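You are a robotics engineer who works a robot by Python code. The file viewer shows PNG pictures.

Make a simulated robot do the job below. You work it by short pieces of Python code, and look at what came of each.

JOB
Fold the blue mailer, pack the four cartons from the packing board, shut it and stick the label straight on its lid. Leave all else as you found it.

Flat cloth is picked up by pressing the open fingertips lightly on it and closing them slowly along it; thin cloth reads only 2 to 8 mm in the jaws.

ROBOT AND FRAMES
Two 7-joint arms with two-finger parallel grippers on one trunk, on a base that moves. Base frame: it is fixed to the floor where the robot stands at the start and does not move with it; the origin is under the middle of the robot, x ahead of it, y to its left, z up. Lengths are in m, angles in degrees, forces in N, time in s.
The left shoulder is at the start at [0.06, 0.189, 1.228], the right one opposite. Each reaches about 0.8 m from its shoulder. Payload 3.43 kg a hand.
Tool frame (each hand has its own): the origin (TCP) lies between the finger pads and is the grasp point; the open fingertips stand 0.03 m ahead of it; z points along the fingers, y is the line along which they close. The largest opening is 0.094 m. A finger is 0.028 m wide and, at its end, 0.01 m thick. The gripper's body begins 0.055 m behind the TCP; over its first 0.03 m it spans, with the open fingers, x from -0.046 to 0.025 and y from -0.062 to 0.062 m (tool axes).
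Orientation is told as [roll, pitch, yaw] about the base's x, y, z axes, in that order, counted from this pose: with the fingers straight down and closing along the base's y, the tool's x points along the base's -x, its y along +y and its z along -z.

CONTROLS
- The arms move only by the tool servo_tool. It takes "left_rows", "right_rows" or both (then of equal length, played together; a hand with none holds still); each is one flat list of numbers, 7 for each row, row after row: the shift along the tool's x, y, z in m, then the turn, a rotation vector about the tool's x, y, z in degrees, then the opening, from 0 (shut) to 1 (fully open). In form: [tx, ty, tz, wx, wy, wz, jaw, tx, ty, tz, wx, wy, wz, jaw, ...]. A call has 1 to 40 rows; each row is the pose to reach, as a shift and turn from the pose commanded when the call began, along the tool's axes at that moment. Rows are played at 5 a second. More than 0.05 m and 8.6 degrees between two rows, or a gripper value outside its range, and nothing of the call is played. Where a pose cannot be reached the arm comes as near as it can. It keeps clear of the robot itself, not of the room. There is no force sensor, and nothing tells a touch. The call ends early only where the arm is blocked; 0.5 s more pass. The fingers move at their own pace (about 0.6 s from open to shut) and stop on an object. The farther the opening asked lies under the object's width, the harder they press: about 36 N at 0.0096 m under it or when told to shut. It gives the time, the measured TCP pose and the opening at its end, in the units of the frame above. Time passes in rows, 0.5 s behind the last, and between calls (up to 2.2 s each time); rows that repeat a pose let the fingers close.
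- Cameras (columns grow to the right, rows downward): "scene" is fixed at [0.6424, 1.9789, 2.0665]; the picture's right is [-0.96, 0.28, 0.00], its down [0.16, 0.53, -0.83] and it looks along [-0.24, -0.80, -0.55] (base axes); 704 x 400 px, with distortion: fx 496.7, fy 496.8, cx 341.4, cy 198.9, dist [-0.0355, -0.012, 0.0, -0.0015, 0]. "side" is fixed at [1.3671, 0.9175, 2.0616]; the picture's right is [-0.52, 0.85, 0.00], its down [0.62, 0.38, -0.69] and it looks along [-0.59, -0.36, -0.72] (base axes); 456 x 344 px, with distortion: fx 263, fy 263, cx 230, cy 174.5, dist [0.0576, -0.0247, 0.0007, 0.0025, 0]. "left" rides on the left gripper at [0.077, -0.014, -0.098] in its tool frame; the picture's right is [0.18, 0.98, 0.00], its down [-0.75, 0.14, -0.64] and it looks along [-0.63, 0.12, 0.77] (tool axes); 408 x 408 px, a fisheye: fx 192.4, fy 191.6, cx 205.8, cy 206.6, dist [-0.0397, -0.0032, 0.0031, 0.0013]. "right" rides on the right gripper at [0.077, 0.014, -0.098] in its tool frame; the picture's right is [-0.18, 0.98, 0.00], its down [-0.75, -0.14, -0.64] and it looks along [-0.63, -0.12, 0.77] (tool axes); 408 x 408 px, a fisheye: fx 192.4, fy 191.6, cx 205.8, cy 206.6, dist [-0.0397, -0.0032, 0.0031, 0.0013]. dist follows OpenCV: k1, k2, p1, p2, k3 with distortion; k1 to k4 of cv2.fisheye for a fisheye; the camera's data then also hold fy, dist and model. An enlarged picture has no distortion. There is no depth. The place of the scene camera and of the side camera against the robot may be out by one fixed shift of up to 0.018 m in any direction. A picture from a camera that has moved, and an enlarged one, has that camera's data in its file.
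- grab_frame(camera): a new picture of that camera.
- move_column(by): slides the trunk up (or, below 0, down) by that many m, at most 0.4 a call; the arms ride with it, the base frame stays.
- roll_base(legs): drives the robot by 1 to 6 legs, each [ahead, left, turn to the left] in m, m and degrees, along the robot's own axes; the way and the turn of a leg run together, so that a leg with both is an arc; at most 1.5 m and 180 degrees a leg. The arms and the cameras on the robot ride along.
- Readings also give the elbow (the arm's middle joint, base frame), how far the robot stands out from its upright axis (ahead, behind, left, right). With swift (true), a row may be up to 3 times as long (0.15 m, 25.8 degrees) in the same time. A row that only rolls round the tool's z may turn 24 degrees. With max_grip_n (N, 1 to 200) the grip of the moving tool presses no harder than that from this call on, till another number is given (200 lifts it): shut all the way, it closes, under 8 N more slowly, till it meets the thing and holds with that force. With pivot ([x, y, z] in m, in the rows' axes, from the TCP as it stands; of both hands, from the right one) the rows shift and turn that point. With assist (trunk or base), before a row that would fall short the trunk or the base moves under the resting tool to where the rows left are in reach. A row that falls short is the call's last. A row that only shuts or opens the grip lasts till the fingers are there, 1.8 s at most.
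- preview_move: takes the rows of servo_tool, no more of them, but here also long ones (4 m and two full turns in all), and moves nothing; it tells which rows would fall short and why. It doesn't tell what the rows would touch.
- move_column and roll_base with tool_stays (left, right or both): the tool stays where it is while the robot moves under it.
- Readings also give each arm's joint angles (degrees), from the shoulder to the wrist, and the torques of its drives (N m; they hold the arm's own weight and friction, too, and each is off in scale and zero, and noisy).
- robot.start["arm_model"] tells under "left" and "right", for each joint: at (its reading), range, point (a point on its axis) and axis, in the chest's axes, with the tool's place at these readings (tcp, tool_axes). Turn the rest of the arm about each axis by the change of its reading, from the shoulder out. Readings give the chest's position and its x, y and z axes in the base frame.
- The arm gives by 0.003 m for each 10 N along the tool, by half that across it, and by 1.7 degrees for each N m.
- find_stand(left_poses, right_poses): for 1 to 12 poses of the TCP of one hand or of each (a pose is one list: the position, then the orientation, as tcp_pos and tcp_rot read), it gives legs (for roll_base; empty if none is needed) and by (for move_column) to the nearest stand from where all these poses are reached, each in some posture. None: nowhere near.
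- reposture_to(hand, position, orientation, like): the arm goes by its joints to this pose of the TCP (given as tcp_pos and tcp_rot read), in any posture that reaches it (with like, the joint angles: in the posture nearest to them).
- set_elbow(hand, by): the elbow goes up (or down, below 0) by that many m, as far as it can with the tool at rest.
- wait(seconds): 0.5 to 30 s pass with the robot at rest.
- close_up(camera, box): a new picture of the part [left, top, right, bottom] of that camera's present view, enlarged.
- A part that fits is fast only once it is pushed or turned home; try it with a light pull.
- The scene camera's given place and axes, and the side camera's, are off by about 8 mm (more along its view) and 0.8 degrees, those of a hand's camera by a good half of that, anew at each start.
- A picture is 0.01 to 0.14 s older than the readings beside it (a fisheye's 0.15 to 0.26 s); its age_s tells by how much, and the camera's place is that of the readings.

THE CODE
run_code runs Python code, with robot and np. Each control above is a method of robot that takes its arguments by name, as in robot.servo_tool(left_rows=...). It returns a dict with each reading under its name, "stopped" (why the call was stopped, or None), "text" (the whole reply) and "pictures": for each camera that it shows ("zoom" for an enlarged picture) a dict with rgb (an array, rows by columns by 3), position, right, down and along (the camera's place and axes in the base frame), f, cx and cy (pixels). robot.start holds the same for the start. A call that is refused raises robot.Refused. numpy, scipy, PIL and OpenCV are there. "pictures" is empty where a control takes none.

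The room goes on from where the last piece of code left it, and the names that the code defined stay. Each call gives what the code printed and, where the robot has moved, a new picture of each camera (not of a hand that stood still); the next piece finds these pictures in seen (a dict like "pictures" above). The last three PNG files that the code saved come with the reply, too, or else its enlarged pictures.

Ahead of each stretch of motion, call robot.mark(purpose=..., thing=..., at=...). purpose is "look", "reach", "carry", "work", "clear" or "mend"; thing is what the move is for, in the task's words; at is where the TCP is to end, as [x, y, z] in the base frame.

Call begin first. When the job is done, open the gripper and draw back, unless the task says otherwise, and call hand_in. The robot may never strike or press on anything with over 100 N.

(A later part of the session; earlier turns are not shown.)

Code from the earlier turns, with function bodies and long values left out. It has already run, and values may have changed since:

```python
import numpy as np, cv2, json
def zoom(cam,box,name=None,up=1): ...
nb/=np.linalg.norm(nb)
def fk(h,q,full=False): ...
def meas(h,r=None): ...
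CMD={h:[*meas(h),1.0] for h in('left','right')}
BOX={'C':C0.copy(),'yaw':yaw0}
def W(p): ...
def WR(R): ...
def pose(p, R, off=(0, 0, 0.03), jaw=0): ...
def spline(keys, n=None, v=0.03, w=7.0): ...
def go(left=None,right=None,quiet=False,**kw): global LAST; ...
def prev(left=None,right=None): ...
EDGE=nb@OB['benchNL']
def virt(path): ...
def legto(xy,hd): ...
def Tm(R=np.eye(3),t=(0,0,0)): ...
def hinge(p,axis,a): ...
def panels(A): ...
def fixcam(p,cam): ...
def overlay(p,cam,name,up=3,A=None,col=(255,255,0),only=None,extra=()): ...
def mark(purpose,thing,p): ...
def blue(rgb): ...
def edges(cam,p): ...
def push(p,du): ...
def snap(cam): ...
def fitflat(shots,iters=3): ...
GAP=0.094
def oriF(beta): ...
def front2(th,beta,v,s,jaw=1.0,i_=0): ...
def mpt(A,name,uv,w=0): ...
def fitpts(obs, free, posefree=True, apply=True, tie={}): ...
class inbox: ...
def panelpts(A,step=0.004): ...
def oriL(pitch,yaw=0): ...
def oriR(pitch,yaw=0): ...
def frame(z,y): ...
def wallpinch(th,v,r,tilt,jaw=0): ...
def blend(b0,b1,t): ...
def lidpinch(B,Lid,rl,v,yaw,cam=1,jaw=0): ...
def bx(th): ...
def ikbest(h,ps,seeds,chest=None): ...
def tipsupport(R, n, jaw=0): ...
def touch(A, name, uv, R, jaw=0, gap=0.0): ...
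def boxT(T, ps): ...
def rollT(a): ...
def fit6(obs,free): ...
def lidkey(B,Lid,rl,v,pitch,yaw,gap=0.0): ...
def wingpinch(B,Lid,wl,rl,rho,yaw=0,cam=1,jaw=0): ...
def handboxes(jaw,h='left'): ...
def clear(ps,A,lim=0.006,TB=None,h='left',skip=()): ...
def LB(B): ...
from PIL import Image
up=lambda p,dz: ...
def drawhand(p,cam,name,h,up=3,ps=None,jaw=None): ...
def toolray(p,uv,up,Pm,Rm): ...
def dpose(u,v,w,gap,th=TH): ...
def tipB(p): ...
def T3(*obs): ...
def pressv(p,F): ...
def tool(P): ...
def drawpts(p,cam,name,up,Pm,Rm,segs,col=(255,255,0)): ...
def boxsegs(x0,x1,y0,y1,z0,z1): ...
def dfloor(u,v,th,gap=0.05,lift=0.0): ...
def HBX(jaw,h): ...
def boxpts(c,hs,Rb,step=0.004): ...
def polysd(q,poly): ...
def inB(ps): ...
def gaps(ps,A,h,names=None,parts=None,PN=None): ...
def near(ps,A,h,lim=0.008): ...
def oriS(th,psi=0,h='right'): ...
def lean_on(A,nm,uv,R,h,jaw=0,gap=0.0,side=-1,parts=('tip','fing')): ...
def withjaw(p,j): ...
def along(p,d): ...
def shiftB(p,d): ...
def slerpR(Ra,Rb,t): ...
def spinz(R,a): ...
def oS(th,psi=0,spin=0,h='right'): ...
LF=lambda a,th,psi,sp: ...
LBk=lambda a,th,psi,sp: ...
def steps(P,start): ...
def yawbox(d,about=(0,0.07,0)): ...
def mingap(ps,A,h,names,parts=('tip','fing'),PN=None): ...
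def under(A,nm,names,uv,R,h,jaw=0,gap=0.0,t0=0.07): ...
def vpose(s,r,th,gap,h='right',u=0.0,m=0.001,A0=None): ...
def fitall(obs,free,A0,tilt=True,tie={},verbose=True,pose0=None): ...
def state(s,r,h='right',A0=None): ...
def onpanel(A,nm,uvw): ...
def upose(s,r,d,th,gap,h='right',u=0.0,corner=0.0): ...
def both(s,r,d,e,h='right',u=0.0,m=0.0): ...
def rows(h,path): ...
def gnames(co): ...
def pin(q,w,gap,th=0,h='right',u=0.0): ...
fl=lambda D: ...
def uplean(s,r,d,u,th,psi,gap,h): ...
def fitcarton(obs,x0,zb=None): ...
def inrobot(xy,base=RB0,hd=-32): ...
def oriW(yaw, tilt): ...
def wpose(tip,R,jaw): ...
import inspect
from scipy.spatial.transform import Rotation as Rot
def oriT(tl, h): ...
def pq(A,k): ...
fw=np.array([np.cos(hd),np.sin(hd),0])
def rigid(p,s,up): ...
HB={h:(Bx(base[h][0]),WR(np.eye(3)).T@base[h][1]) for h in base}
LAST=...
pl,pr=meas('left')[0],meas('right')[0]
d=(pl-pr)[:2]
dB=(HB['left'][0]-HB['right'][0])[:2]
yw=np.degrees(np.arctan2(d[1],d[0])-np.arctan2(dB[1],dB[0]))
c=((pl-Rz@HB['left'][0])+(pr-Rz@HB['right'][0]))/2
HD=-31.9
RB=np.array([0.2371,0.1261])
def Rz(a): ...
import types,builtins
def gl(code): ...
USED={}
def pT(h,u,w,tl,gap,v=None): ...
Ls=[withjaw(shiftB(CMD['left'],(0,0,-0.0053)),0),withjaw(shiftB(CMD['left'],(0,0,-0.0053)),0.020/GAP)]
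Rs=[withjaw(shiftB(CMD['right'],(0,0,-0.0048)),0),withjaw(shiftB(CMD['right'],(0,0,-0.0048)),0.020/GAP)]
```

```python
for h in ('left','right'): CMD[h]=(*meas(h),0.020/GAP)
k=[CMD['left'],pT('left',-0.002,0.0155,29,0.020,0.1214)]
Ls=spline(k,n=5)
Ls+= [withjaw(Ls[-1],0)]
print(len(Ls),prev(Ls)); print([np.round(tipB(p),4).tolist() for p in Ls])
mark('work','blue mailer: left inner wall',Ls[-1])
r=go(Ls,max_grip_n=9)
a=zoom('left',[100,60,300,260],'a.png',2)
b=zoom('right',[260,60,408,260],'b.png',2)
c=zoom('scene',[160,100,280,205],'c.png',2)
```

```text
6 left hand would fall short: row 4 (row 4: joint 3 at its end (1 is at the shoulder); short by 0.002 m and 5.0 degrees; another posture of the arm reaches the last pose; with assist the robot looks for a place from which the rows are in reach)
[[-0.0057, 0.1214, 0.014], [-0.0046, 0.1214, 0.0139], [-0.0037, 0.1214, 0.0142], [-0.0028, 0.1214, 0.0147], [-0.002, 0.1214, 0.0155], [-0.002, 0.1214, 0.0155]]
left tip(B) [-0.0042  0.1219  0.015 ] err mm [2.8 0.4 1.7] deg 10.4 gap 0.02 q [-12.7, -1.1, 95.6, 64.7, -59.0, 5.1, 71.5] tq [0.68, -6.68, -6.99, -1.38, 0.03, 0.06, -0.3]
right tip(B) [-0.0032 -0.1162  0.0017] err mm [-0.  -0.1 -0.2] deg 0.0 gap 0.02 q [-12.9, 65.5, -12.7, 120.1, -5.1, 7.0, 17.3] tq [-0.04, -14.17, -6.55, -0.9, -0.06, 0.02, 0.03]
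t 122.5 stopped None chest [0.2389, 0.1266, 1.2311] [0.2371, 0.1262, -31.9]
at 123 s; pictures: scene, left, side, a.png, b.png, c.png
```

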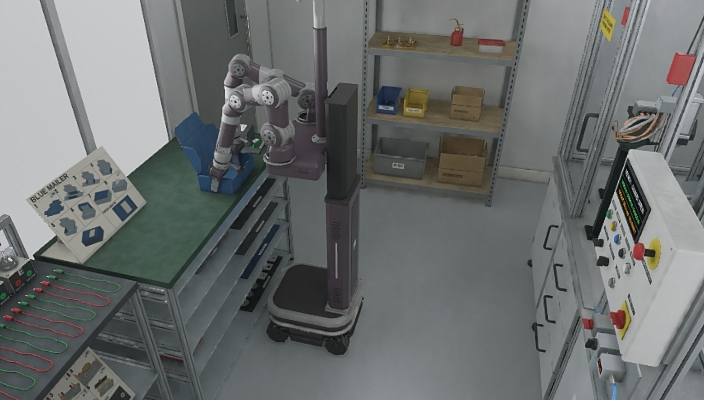

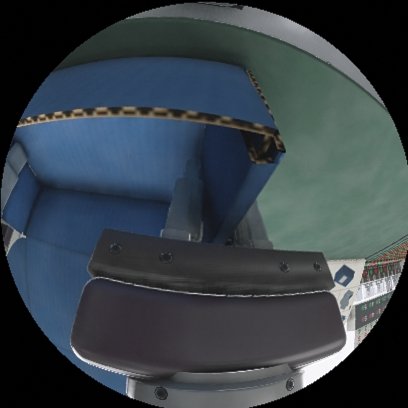

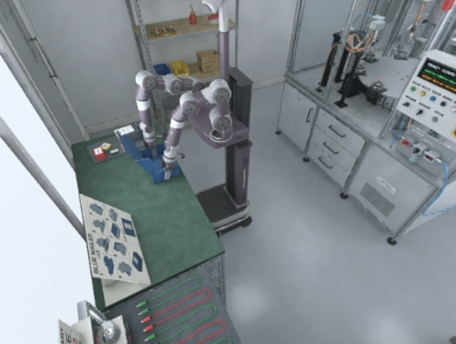

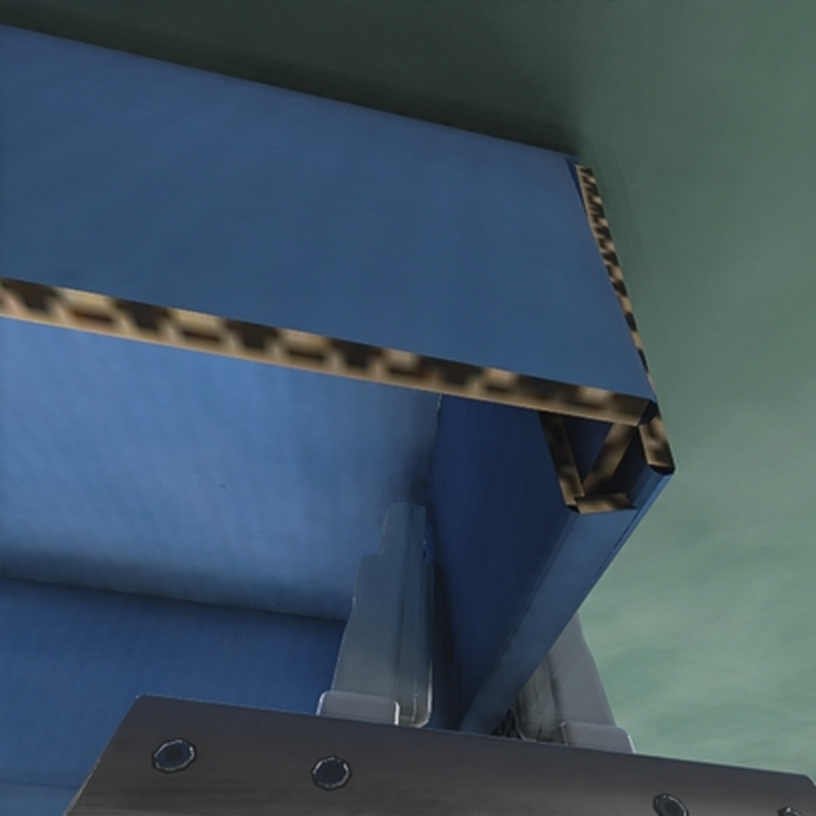

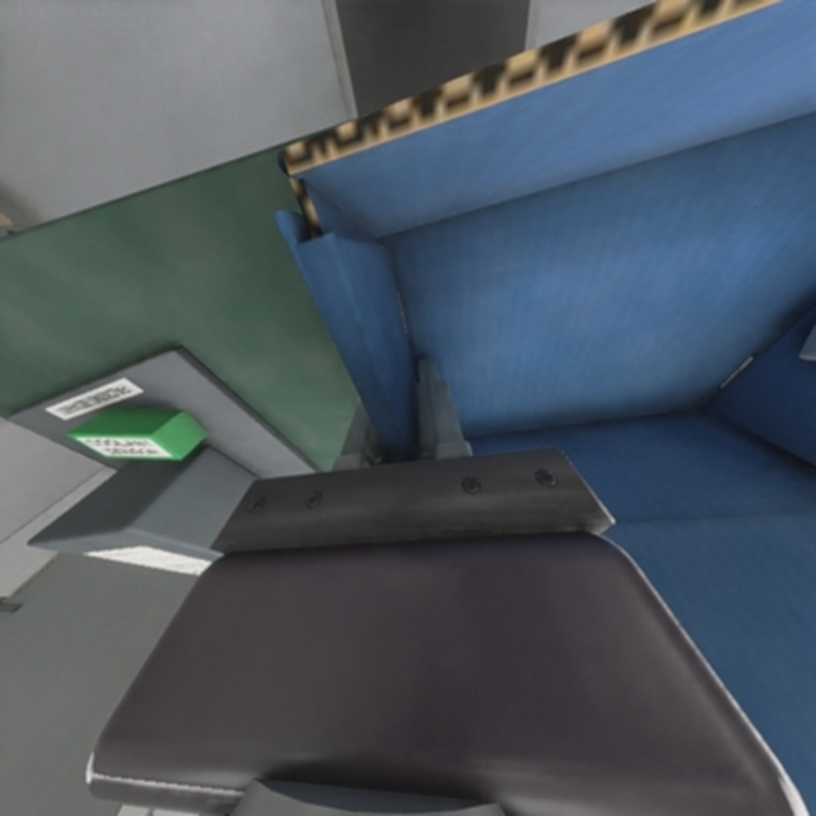

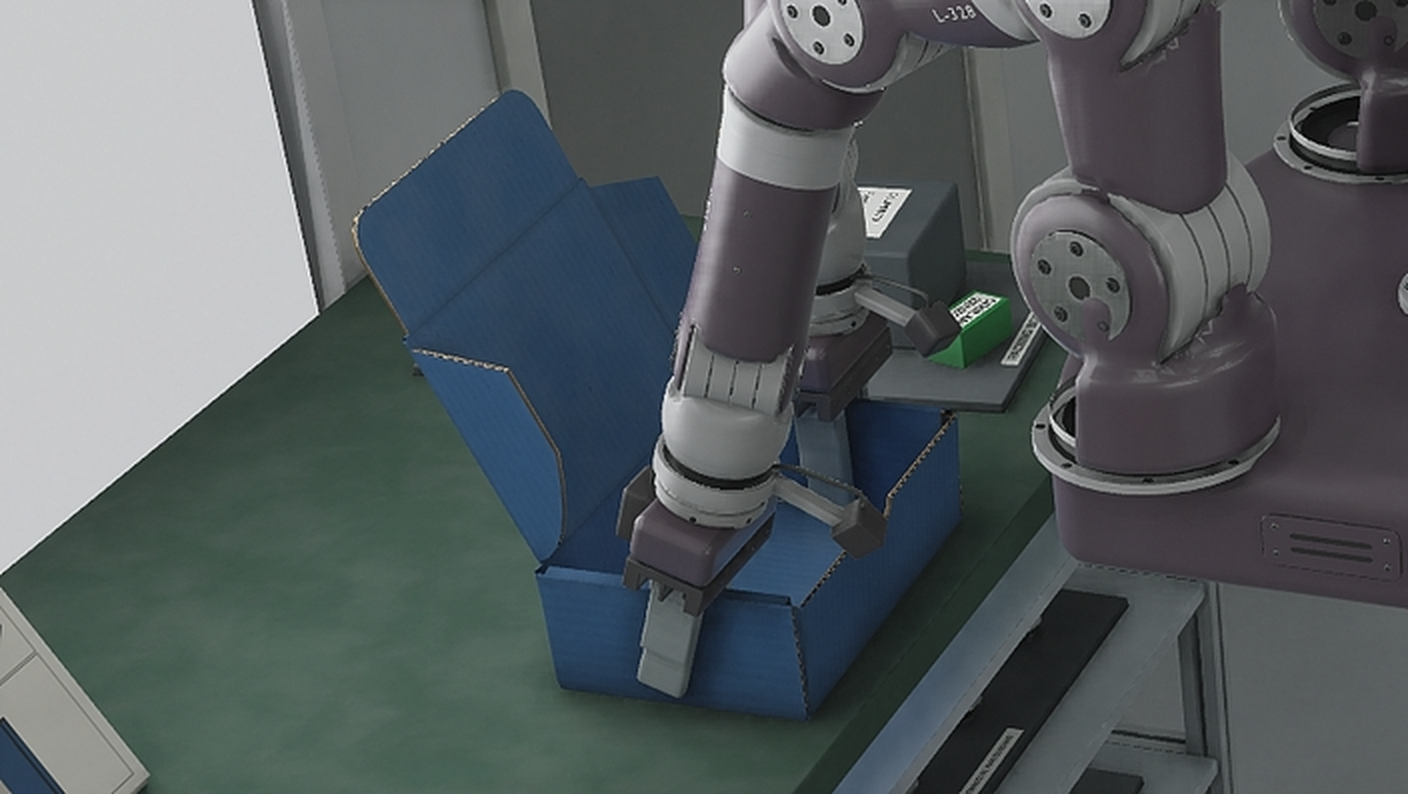

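```python
print(LAST['text'])
am=robot.start['arm_model']['left']
print(type(am))
for k,v in am.items(): print(k,v)
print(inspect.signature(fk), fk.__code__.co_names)
```

```text
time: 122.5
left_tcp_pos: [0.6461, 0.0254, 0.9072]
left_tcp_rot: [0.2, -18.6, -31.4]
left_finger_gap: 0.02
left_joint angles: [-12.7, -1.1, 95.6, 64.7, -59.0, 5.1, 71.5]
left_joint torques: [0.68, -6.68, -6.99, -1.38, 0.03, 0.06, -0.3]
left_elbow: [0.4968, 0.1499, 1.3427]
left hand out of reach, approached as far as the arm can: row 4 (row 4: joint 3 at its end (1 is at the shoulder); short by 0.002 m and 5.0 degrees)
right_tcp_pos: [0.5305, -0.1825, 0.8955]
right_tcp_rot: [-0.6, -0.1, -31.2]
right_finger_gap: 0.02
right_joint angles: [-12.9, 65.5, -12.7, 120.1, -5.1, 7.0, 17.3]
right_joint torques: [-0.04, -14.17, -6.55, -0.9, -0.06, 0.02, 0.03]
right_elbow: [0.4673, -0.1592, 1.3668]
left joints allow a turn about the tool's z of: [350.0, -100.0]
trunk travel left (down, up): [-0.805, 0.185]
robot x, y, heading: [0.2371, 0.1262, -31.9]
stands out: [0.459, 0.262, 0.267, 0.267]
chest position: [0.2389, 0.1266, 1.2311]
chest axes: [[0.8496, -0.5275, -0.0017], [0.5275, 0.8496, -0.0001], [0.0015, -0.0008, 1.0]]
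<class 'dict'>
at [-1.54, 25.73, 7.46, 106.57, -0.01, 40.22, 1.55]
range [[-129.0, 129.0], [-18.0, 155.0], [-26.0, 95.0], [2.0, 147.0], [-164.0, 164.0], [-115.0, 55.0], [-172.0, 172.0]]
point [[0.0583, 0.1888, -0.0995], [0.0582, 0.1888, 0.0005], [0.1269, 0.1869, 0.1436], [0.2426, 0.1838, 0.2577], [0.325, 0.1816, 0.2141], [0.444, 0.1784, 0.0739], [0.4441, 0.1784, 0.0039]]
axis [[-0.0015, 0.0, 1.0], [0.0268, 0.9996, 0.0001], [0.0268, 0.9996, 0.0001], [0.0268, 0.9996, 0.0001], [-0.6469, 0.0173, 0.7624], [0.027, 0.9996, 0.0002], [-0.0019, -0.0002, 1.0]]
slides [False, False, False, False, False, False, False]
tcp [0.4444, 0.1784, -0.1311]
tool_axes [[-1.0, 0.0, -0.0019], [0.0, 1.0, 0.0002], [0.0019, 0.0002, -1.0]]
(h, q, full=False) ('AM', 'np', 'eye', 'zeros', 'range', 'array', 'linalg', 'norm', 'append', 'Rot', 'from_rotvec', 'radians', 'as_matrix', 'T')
at 123 s; pictures: none, as the robot has not moved
```

```python
from scipy.optimize import least_squares
def ikb(h,P,R,q0,chest,heading,lo=None,hi=None,w=0.0003):
    rg=np.array(robot.start['arm_model'][h]['range'],float); l=rg[:,0]+1; u=rg[:,1]-1
    if lo:
        for i,v in lo.items(): l[i]=v
    if hi:
        for i,v in hi.items(): u[i]=v
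    Rc=Rz(heading); Pt=Rc.T@(np.array(P)-chest); Rt=Rc.T@R
    q0=np.clip(np.array(q0,float),l+1e-3,u-1e-3)
    def f(q):
        p,Rq=fk(h,q)[:2]
        return np.r_[(p-Pt)*100,Rot.from_matrix(Rq@Rt.T).as_rotvec()*20,w*(q-q0)]
    s=least_squares(f,q0,bounds=(l,u))
    e=f(s.x)
    return np.round(s.x),round(np.linalg.norm(e[:3])*10,1),round(np.degrees(np.linalg.norm(e[3:6])/20),1)
CH=np.array(LAST['chest position'])
print(ikb('left',*meas('left'),LAST['left_joint angles'],CH,HD))
for dz in (0,-0.04,-0.06,-0.08,-0.1,-0.12):
    for h in ('left','right'):
        p=pT(h,-0.002,0.008,29,0.02)
        print(dz,h,ikb(h,p[0],p[1],[-12,0,85,65,-30,10,40],CH+[0,0,dz],HD,lo={4:-60,5:1},hi={4:60}))
```

```text
(array([-12.,   0.,  94.,  66., -65.,   5.,  77.]), np.float64(0.0), np.float64(0.0))
0 left (array([-11.,   2.,  94.,  64., -60.,   2.,  71.]), np.float64(13.6), np.float64(9.7))
0 right (array([-14.,   3.,  94.,  62., -60.,   4.,  73.]), np.float64(13.2), np.float64(9.5))
-0.04 left (array([-12., -10.,  94.,  72., -60.,   4.,  71.]), np.float64(10.4), np.float64(7.2))
-0.04 right (array([-15.,  -9.,  94.,  71., -60.,   5.,  74.]), np.float64(10.0), np.float64(7.0))
-0.06 left (array([-12., -15.,  94.,  76., -60.,   5.,  72.]), np.float64(8.3), np.float64(5.6))
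-0.06 right (array([-16., -14.,  94.,  74., -60.,   6.,  74.]), np.float64(8.0), np.float64(5.5))
-0.08 left (array([-13., -17.,  92.,  79., -60.,   5.,  72.]), np.float64(7.3), np.float64(4.7))
-0.08 right (array([-16., -17.,  93.,  77., -60.,   7.,  74.]), np.float64(6.9), np.float64(4.3))
-0.1 left (array([-13., -17.,  85.,  85., -60.,   6.,  72.]), np.float64(6.7), np.float64(4.5))
-0.1 right (array([-16., -17.,  86.,  84., -60.,   7.,  74.]), np.float64(6.2), np.float64(4.2))
-0.12 left (array([-13., -17.,  78.,  92., -60.,   6.,  72.]), np.float64(5.8), np.float64(4.1))
-0.12 right (array([-16., -17.,  79.,  90., -60.,   7.,  74.]), np.float64(5.4), np.float64(3.8))
at 123 s; pictures: none, as the robot has not moved
```

```python
CMD['left']=(*meas('left'),0.02/GAP)
for n in (2,4,8):
    print(n,prev(spline([CMD['left'],pT('left',-0.002,0.0155,29,0.020,0.1214)],n=n)))
for n in (4,6,10):
    print('R',n,prev(None,spline([CMD['right'],pT('right',0.002,0.0155,29,0.020,0.1182)],n=n)))
for h in ('left','right'):
    p=pT(h,-0.002,0.008,29,0.02)
    print(h,ikb(h,p[0],p[1],[-12,10,70,95,-120,10,130],CH,HD,lo={5:1}), ikb(h,p[0],p[1],[-12,10,70,95,20,-15,0],CH,HD,hi={5:-1}))
    for bk in (0.03,0.05,0.07):
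        print('  back',bk,ikb(h,p[0],p[1],[-12,0,85,65,-30,10,40],CH-fw*bk,HD,lo={4:-60,5:1},hi={4:60}))
```

```text
2 every row is in reach
4 every row is in reach
8 every row is in reach
R 4 every row is in reach
R 6 right hand would fall short: row 5 (row 5: joint 3 at its end (1 is at the shoulder); short by 0.002 m and 4.0 degrees; another posture of the arm reaches the last pose; with assist the robot looks for a place from which the rows are in reach)
R 10 every row is in reach
left (array([ -15.,    3.,   94.,   72., -157.,   19.,  171.]), np.float64(0.1), np.float64(0.1)) (array([-15.,  17.,  74.,  87.,  16., -27.,  -1.]), np.float64(0.0), np.float64(0.0))
  back 0.03 (array([-11.,   6.,  94.,  57., -60.,   3.,  70.]), np.float64(10.0), np.float64(7.3))
  back 0.05 (array([-11.,   9.,  94.,  52., -60.,   4.,  70.]), np.float64(7.6), np.float64(5.5))
  back 0.07 (array([-10.,  12.,  94.,  47., -60.,   4.,  70.]), np.float64(5.2), np.float64(3.8))
right (array([ -18.,    4.,   94.,   71., -152.,   18.,  169.]), np.float64(0.0), np.float64(0.0)) (array([-18.,  17.,  73.,  87.,  19., -27.,  -2.]), np.float64(0.0), np.float64(0.0))
  back 0.03 (array([-14.,   7.,  94.,  55., -60.,   4.,  72.]), np.float64(9.7), np.float64(7.0))
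  back 0.05 (array([-13.,  10.,  94.,  50., -60.,   5.,  72.]), np.float64(7.3), np.float64(5.3))
  back 0.07 (array([-13.,  13.,  94.,  45., -60.,   6.,  71.]), np.float64(4.9), np.float64(3.5))
at 123 s; pictures: scene, side
```

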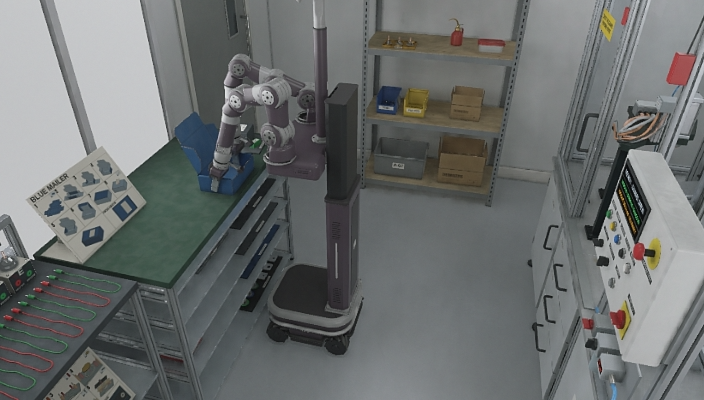

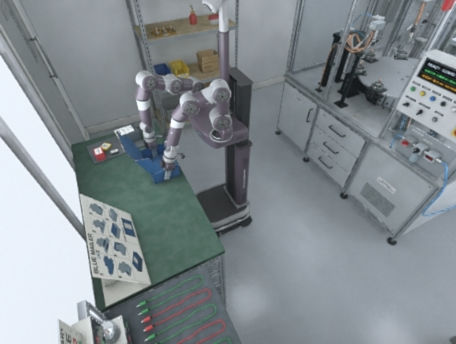

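```python
def safe(left=None,right=None,**kw):
    t=prev(left,right)
    if 'every row is in reach' not in t:
        print('NOT RUN:',t); return None
    return go(left,right,**kw)
Ls=spline([CMD['left'],pT('left',-0.002,0.0155,29,0.020,0.1214)],n=3)
Ls+=[withjaw(Ls[-1],0)]
print(prev(Ls+[pT('left',-0.002,0.008,29,0,0.1214),pT('left',-0.002,0.003,29,0,0.1214)]))
mark('work','blue mailer: left inner wall',Ls[-1])
r=safe(Ls,max_grip_n=9)
a=zoom('left',[100,100,300,280],'a.png',2)
b=zoom('right',[320,120,408,230],'b.png',2)
c=zoom('scene',[160,100,280,205],'c.png',2)
```

```text
every row is in reach
left tip(B) [-0.0013  0.1214  0.0163] err mm [0.8 0.1 0.9] deg 0.2 gap 0.0174 q [-14.3, 0.9, 94.3, 73.2, -157.1, 17.9, 170.9] tq [0.92, -6.21, -5.42, -0.83, -0.05, 0.44, -0.42]
right tip(B) [-0.0024 -0.1178  0.0011] err mm [ 0.8 -1.7 -0.8] deg 0.0 gap 0.02 q [-12.9, 66.2, -12.7, 119.7, -5.4, 6.6, 17.5] tq [0.02, -14.29, -6.67, -0.95, -0.02, 0.05, 0.01]
t 124.8 stopped None chest [0.2387, 0.127, 1.2343] [0.2371, 0.1262, -31.9]
at 125 s; pictures: scene, left, side, a.png, b.png, c.png
```

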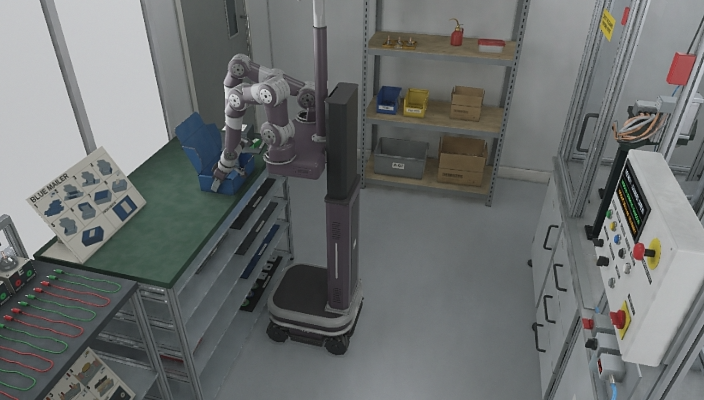

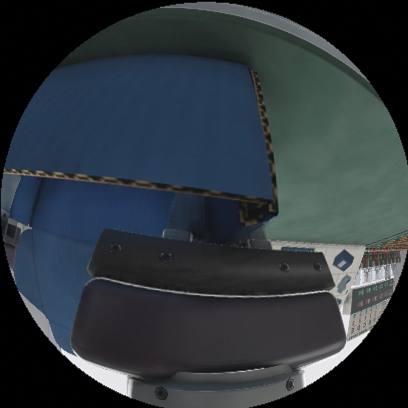

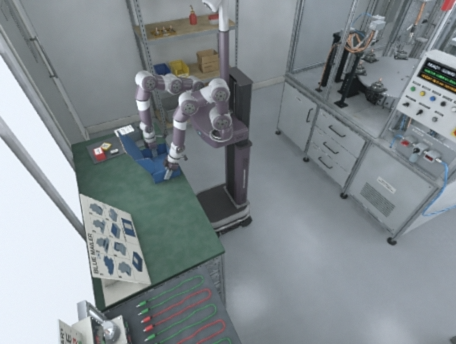

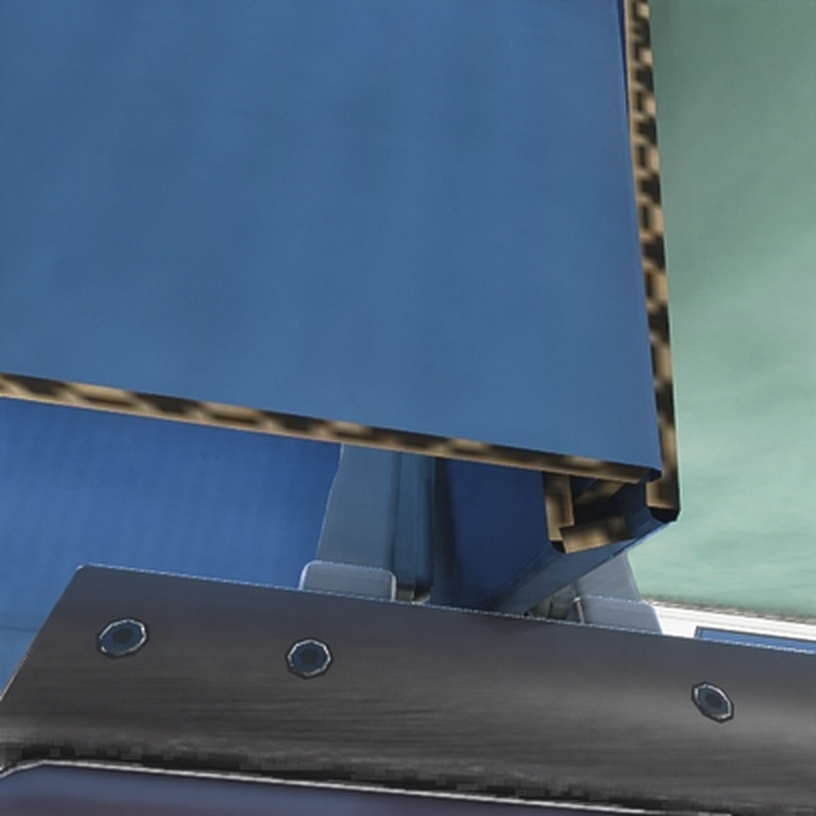

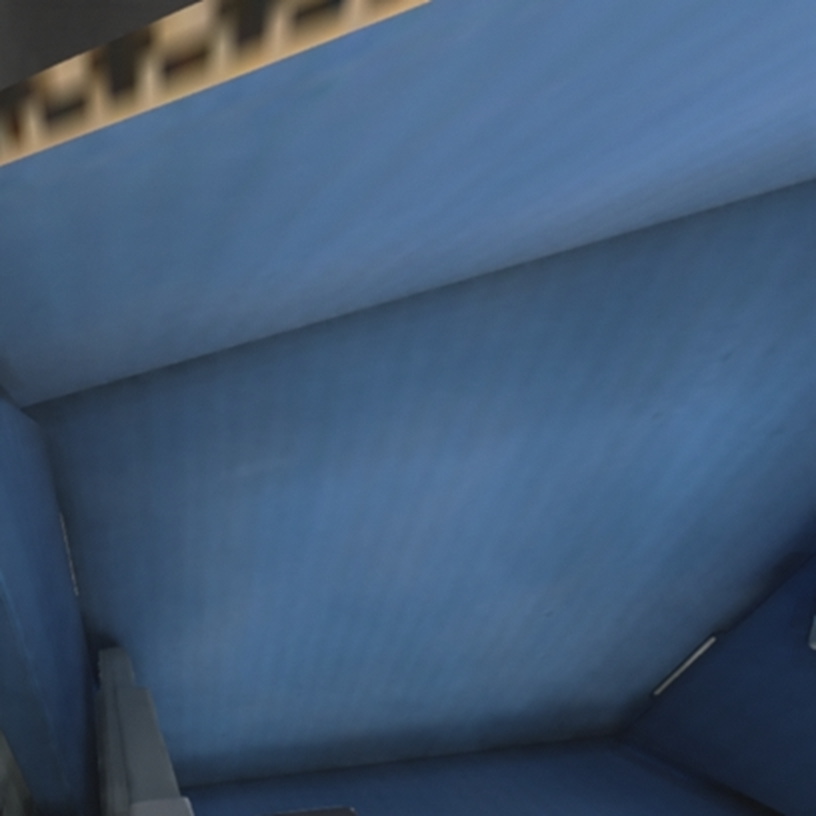

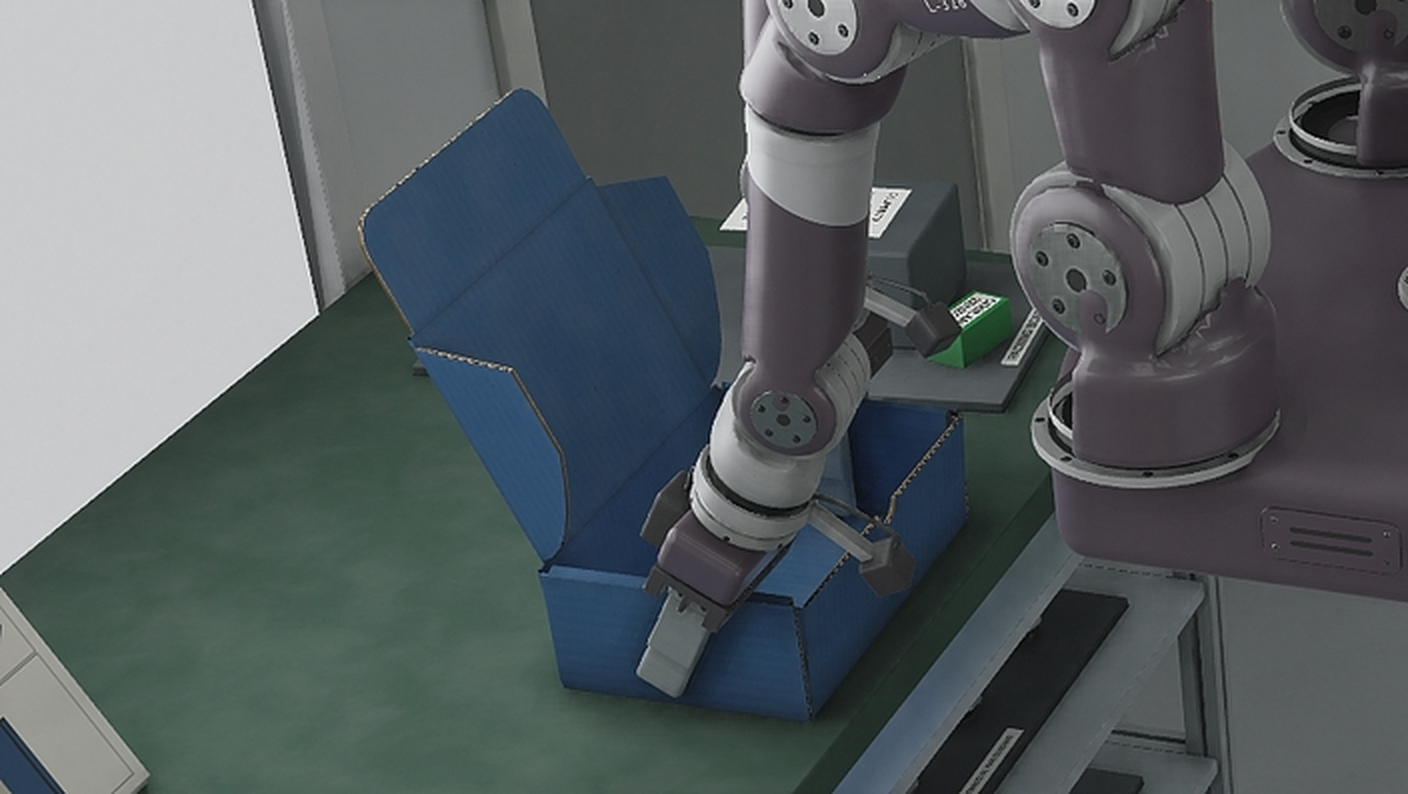

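```python
r=robot.close_up(camera='right',box=[350,150,400,200])
print(r['text'])
Image.fromarray(r['pictures']['zoom']['rgb']).resize((816,816),Image.LANCZOS).save('a.png')
a=zoom('left',[215,170,305,260],'b.png',2)
```

```text
2.30 times; it has an f, cx and cy of its own
at 125 s; pictures: a.png, b.png
```

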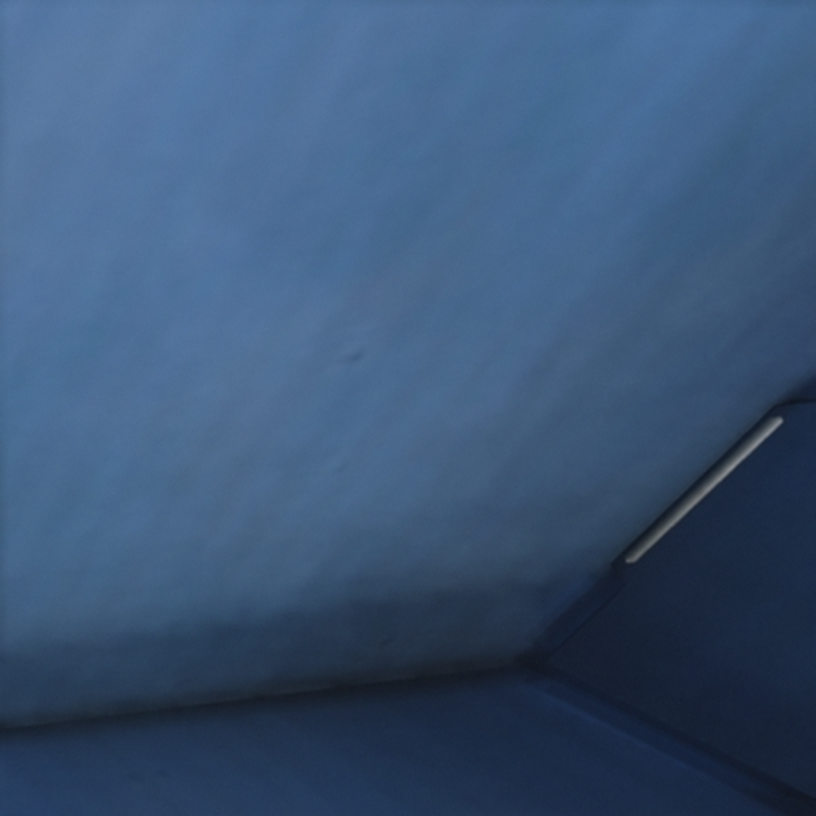

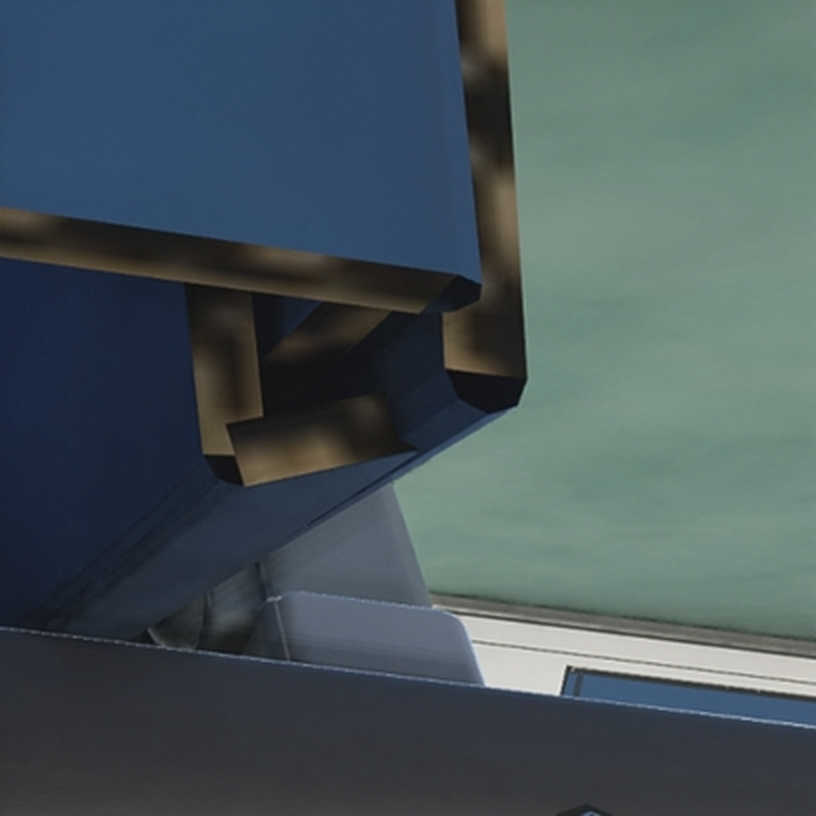

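```python
r=go([CMD['left']]*2,max_grip_n=25)
a=zoom('right',[350,150,400,200],'a.png',2)
b=zoom('left',[215,170,305,260],'b.png',2)
```

```text
left tip(B) [-0.0014  0.122   0.0165] err mm [0.8 0.6 1.1] deg 0.4 gap 0.0133 q [-14.3, 0.9, 94.2, 73.3, -156.7, 17.8, 170.7] tq [0.28, -5.98, -5.48, -0.43, -0.22, 0.56, -0.24]
right tip(B) [-0.0021 -0.1178  0.0009] err mm [ 1.  -1.7 -1. ] deg 0.0 gap 0.02 q [-12.9, 66.2, -12.7, 119.7, -5.3, 6.6, 17.5] tq [0.07, -14.4, -6.73, -0.86, -0.09, 0.06, 0.05]
t 125.6 stopped None chest [0.2387, 0.127, 1.2343] [0.2371, 0.1262, -31.9]
at 126 s; pictures: scene, left, side, a.png, b.png
```

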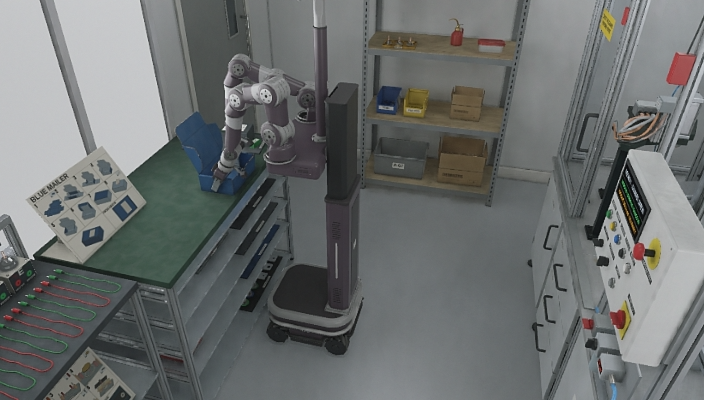

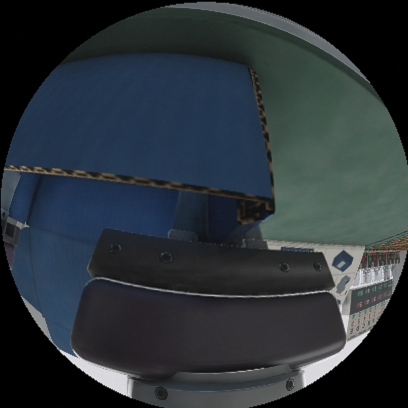

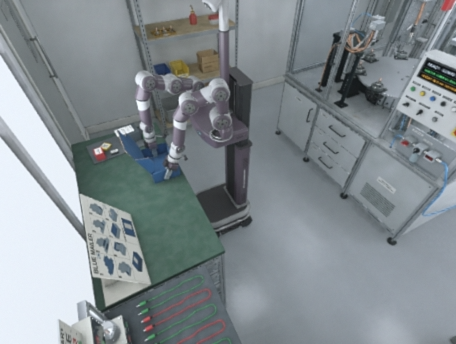

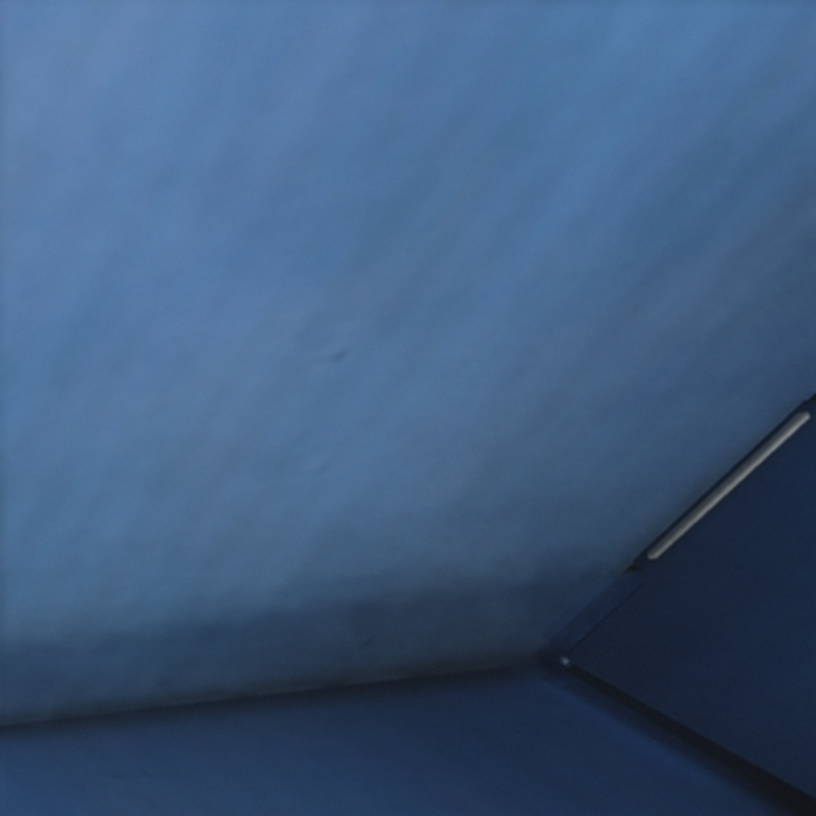

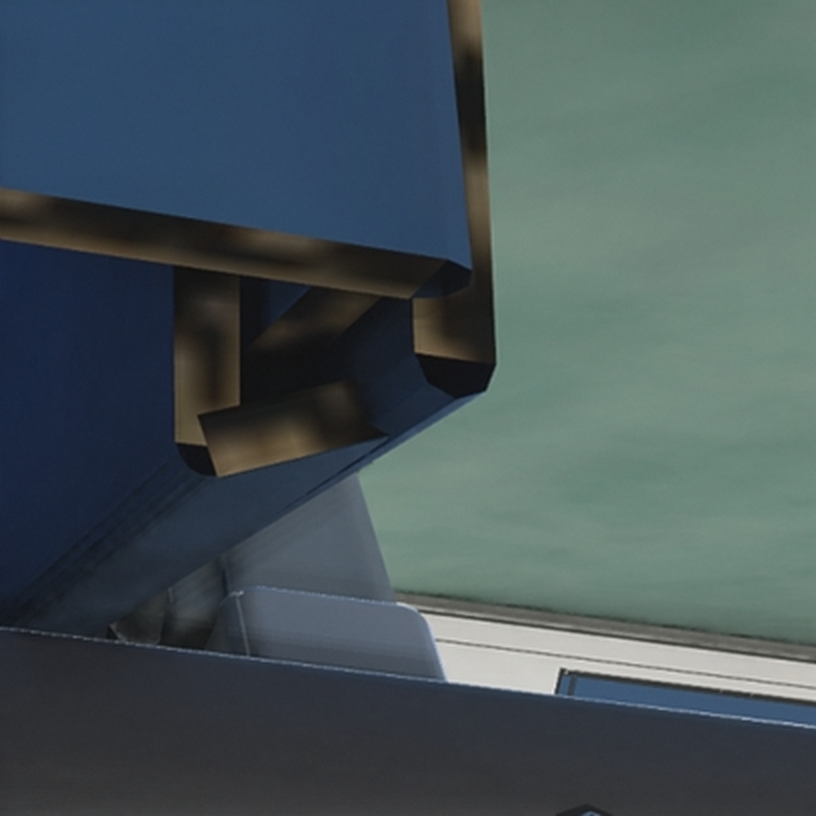

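```python
p0=CMD['left']
Ls=[p0,shiftB(p0,(0,0,-0.005)),shiftB(p0,(0,0,-0.010)),shiftB(p0,(0,0,-0.0135))]
mark('work','blue mailer: press left roll top',Ls[-1])
r=safe(Ls,max_grip_n=12)
print(LAST['text'][:400])
a=zoom('right',[350,150,400,200],'a.png',2)
b=zoom('left',[215,170,305,260],'b.png',2)
```

```text
left tip(B) [-0.0016  0.1216  0.0127] err mm [ 0.6  0.1 10.8] deg 0.5 gap 0.0141 q [-14.6, 3.7, 92.9, 72.6, -156.0, 18.3, 170.4] tq [-1.62, 4.27, 1.09, 3.21, -0.3, -2.16, -0.31]
right tip(B) [-0.004  -0.1176  0.003 ] err mm [-0.9 -1.5  1.1] deg 0.2 gap 0.02 q [-12.9, 66.5, -12.6, 119.4, -5.4, 6.6, 17.5] tq [-0.02, -13.87, -6.58, -1.06, -0.04, -0.02, 0.02]
t 126.5 stopped None chest [0.2359, 0.1279, 1.2356] [0.2371, 0.1263, -31.9]
time: 126.5
left_tcp_pos: [0.6441, 0.0263, 0.9028]
left_tcp_rot: [0.2, -28.6, -31.4]
left_finger_gap: 0.0141
left_joint angles: [-14.6, 3.7, 92.9, 72.6, -156.0, 18.3, 170.4]
left_joint torques: [-1.62, 4.27, 1.09, 3.21, -0.3, -2.16, -0.31]
left_elbow: [0.5033, 0.1374, 1.3438]
right_tcp_pos: [0.529, -0.1832, 0.8968]
right_tcp_rot: [-0.6, -0.3, -31.1]
right_finger_gap: 0.02
right_joint angles: [-12.
at 127 s; pictures: scene, left, side, a.png, b.png
```

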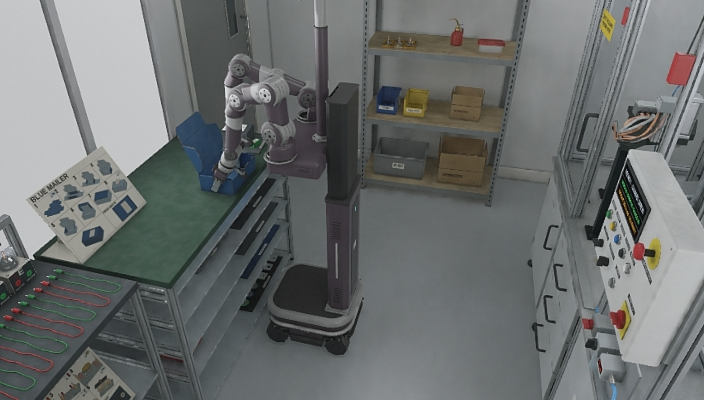

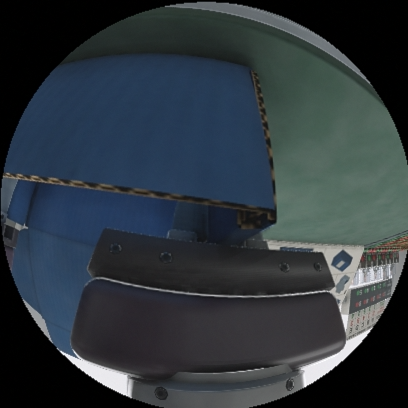

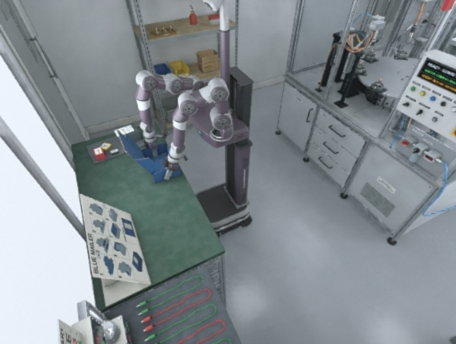

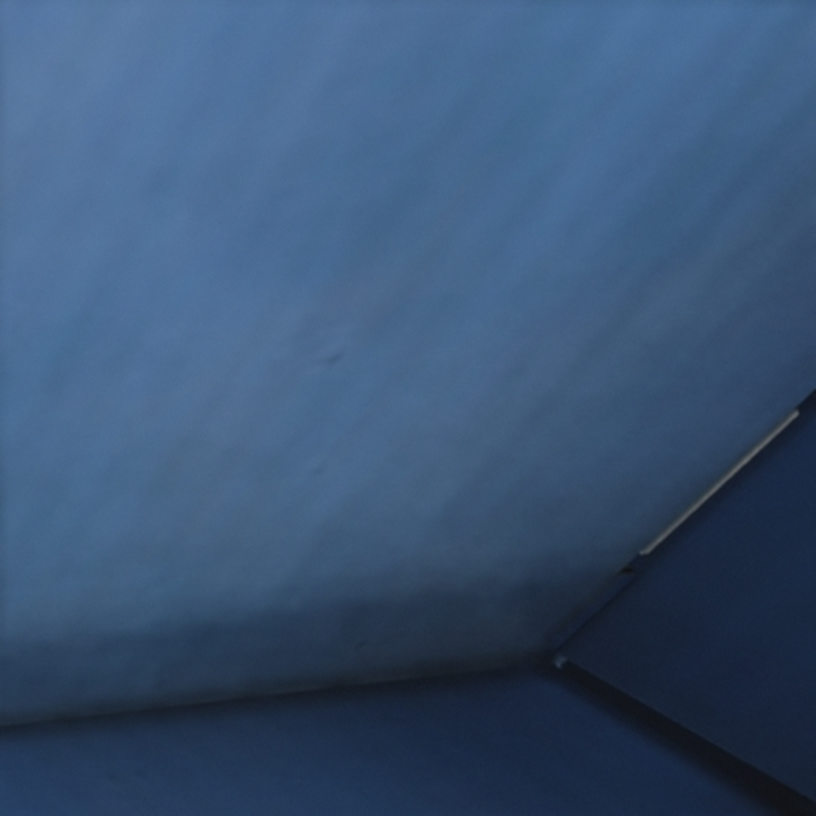

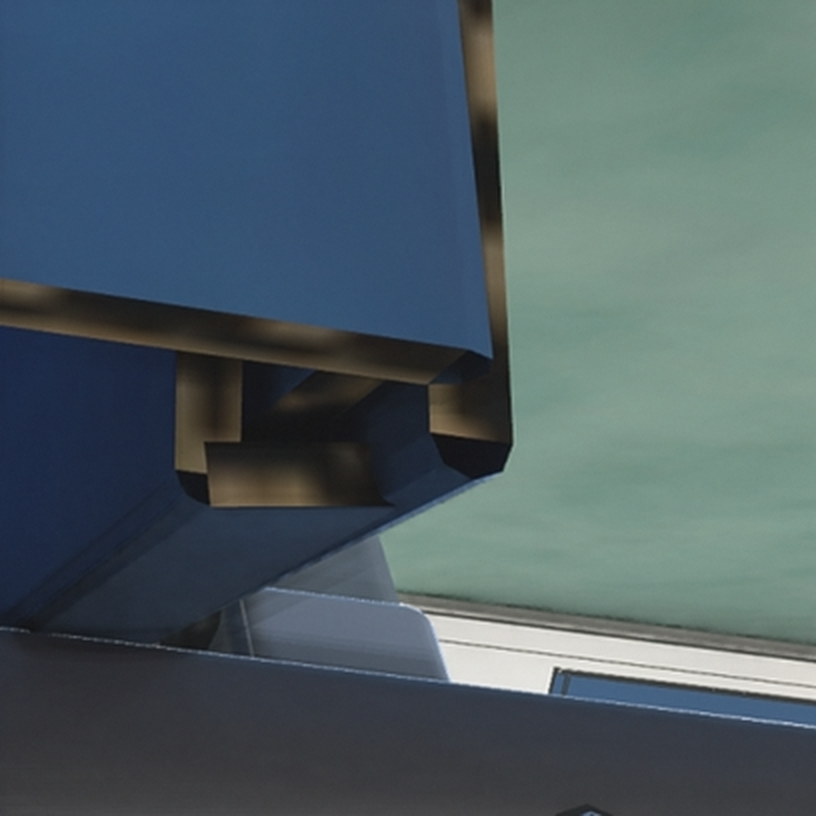

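```python
print([l for l in LAST['text'].split('\n') if not any(l.startswith(s) for s in ('left_','right_','time'))])
r=go([CMD['left']]*2,max_grip_n=5)
print([l for l in LAST['text'].split('\n') if not any(l.startswith(s) for s in ('left_','right_','time'))])
a=zoom('right',[350,150,400,200],'a.png',2)
b=zoom('left',[215,170,305,260],'b.png',2)
```

```text
["left joints allow a turn about the tool's z of: [350.0, 0.0]", 'trunk travel left (down, up): [-0.805, 0.185]', 'robot x, y, heading: [0.2371, 0.1263, -31.9]', 'stands out: [0.457, 0.262, 0.269, 0.267]', 'chest position: [0.2359, 0.1279, 1.2356]', 'chest axes: [[0.8497, -0.5273, 0.0012], [0.5273, 0.8497, 0.0], [-0.001, 0.0006, 1.0]]']
left tip(B) [-0.0033  0.1211  0.0121] err mm [-0.7 -0.4 10.5] deg 1.3 gap 0.0142 q [-14.4, 4.0, 92.3, 72.7, -155.7, 17.3, 169.9] tq [-1.5, 2.3, 0.35, 2.26, -0.59, -1.46, -0.37]
right tip(B) [-0.0035 -0.1176  0.0027] err mm [-0.4 -1.6  0.8] deg 0.2 gap 0.02 q [-12.9, 66.5, -12.7, 119.4, -5.3, 6.6, 17.5] tq [0.01, -14.64, -6.76, -0.85, 0.0, 0.09, -0.01]
t 127.0 stopped None chest [0.2356, 0.1286, 1.2361] [0.2371, 0.1262, -31.9]
["left joints allow a turn about the tool's z of: [350.0, 0.0]", 'trunk travel left (down, up): [-0.805, 0.185]', 'robot x, y, heading: [0.2371, 0.1262, -31.9]', 'stands out: [0.458, 0.262, 0.269, 0.267]', 'chest position: [0.2356, 0.1286, 1.2361]', 'chest axes: [[0.8496, -0.5274, 0.0006], [0.5274, 0.8496, 0.0], [-0.0005, 0.0003, 1.0]]']
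at 127 s; pictures: scene, side, a.png, b.png
```

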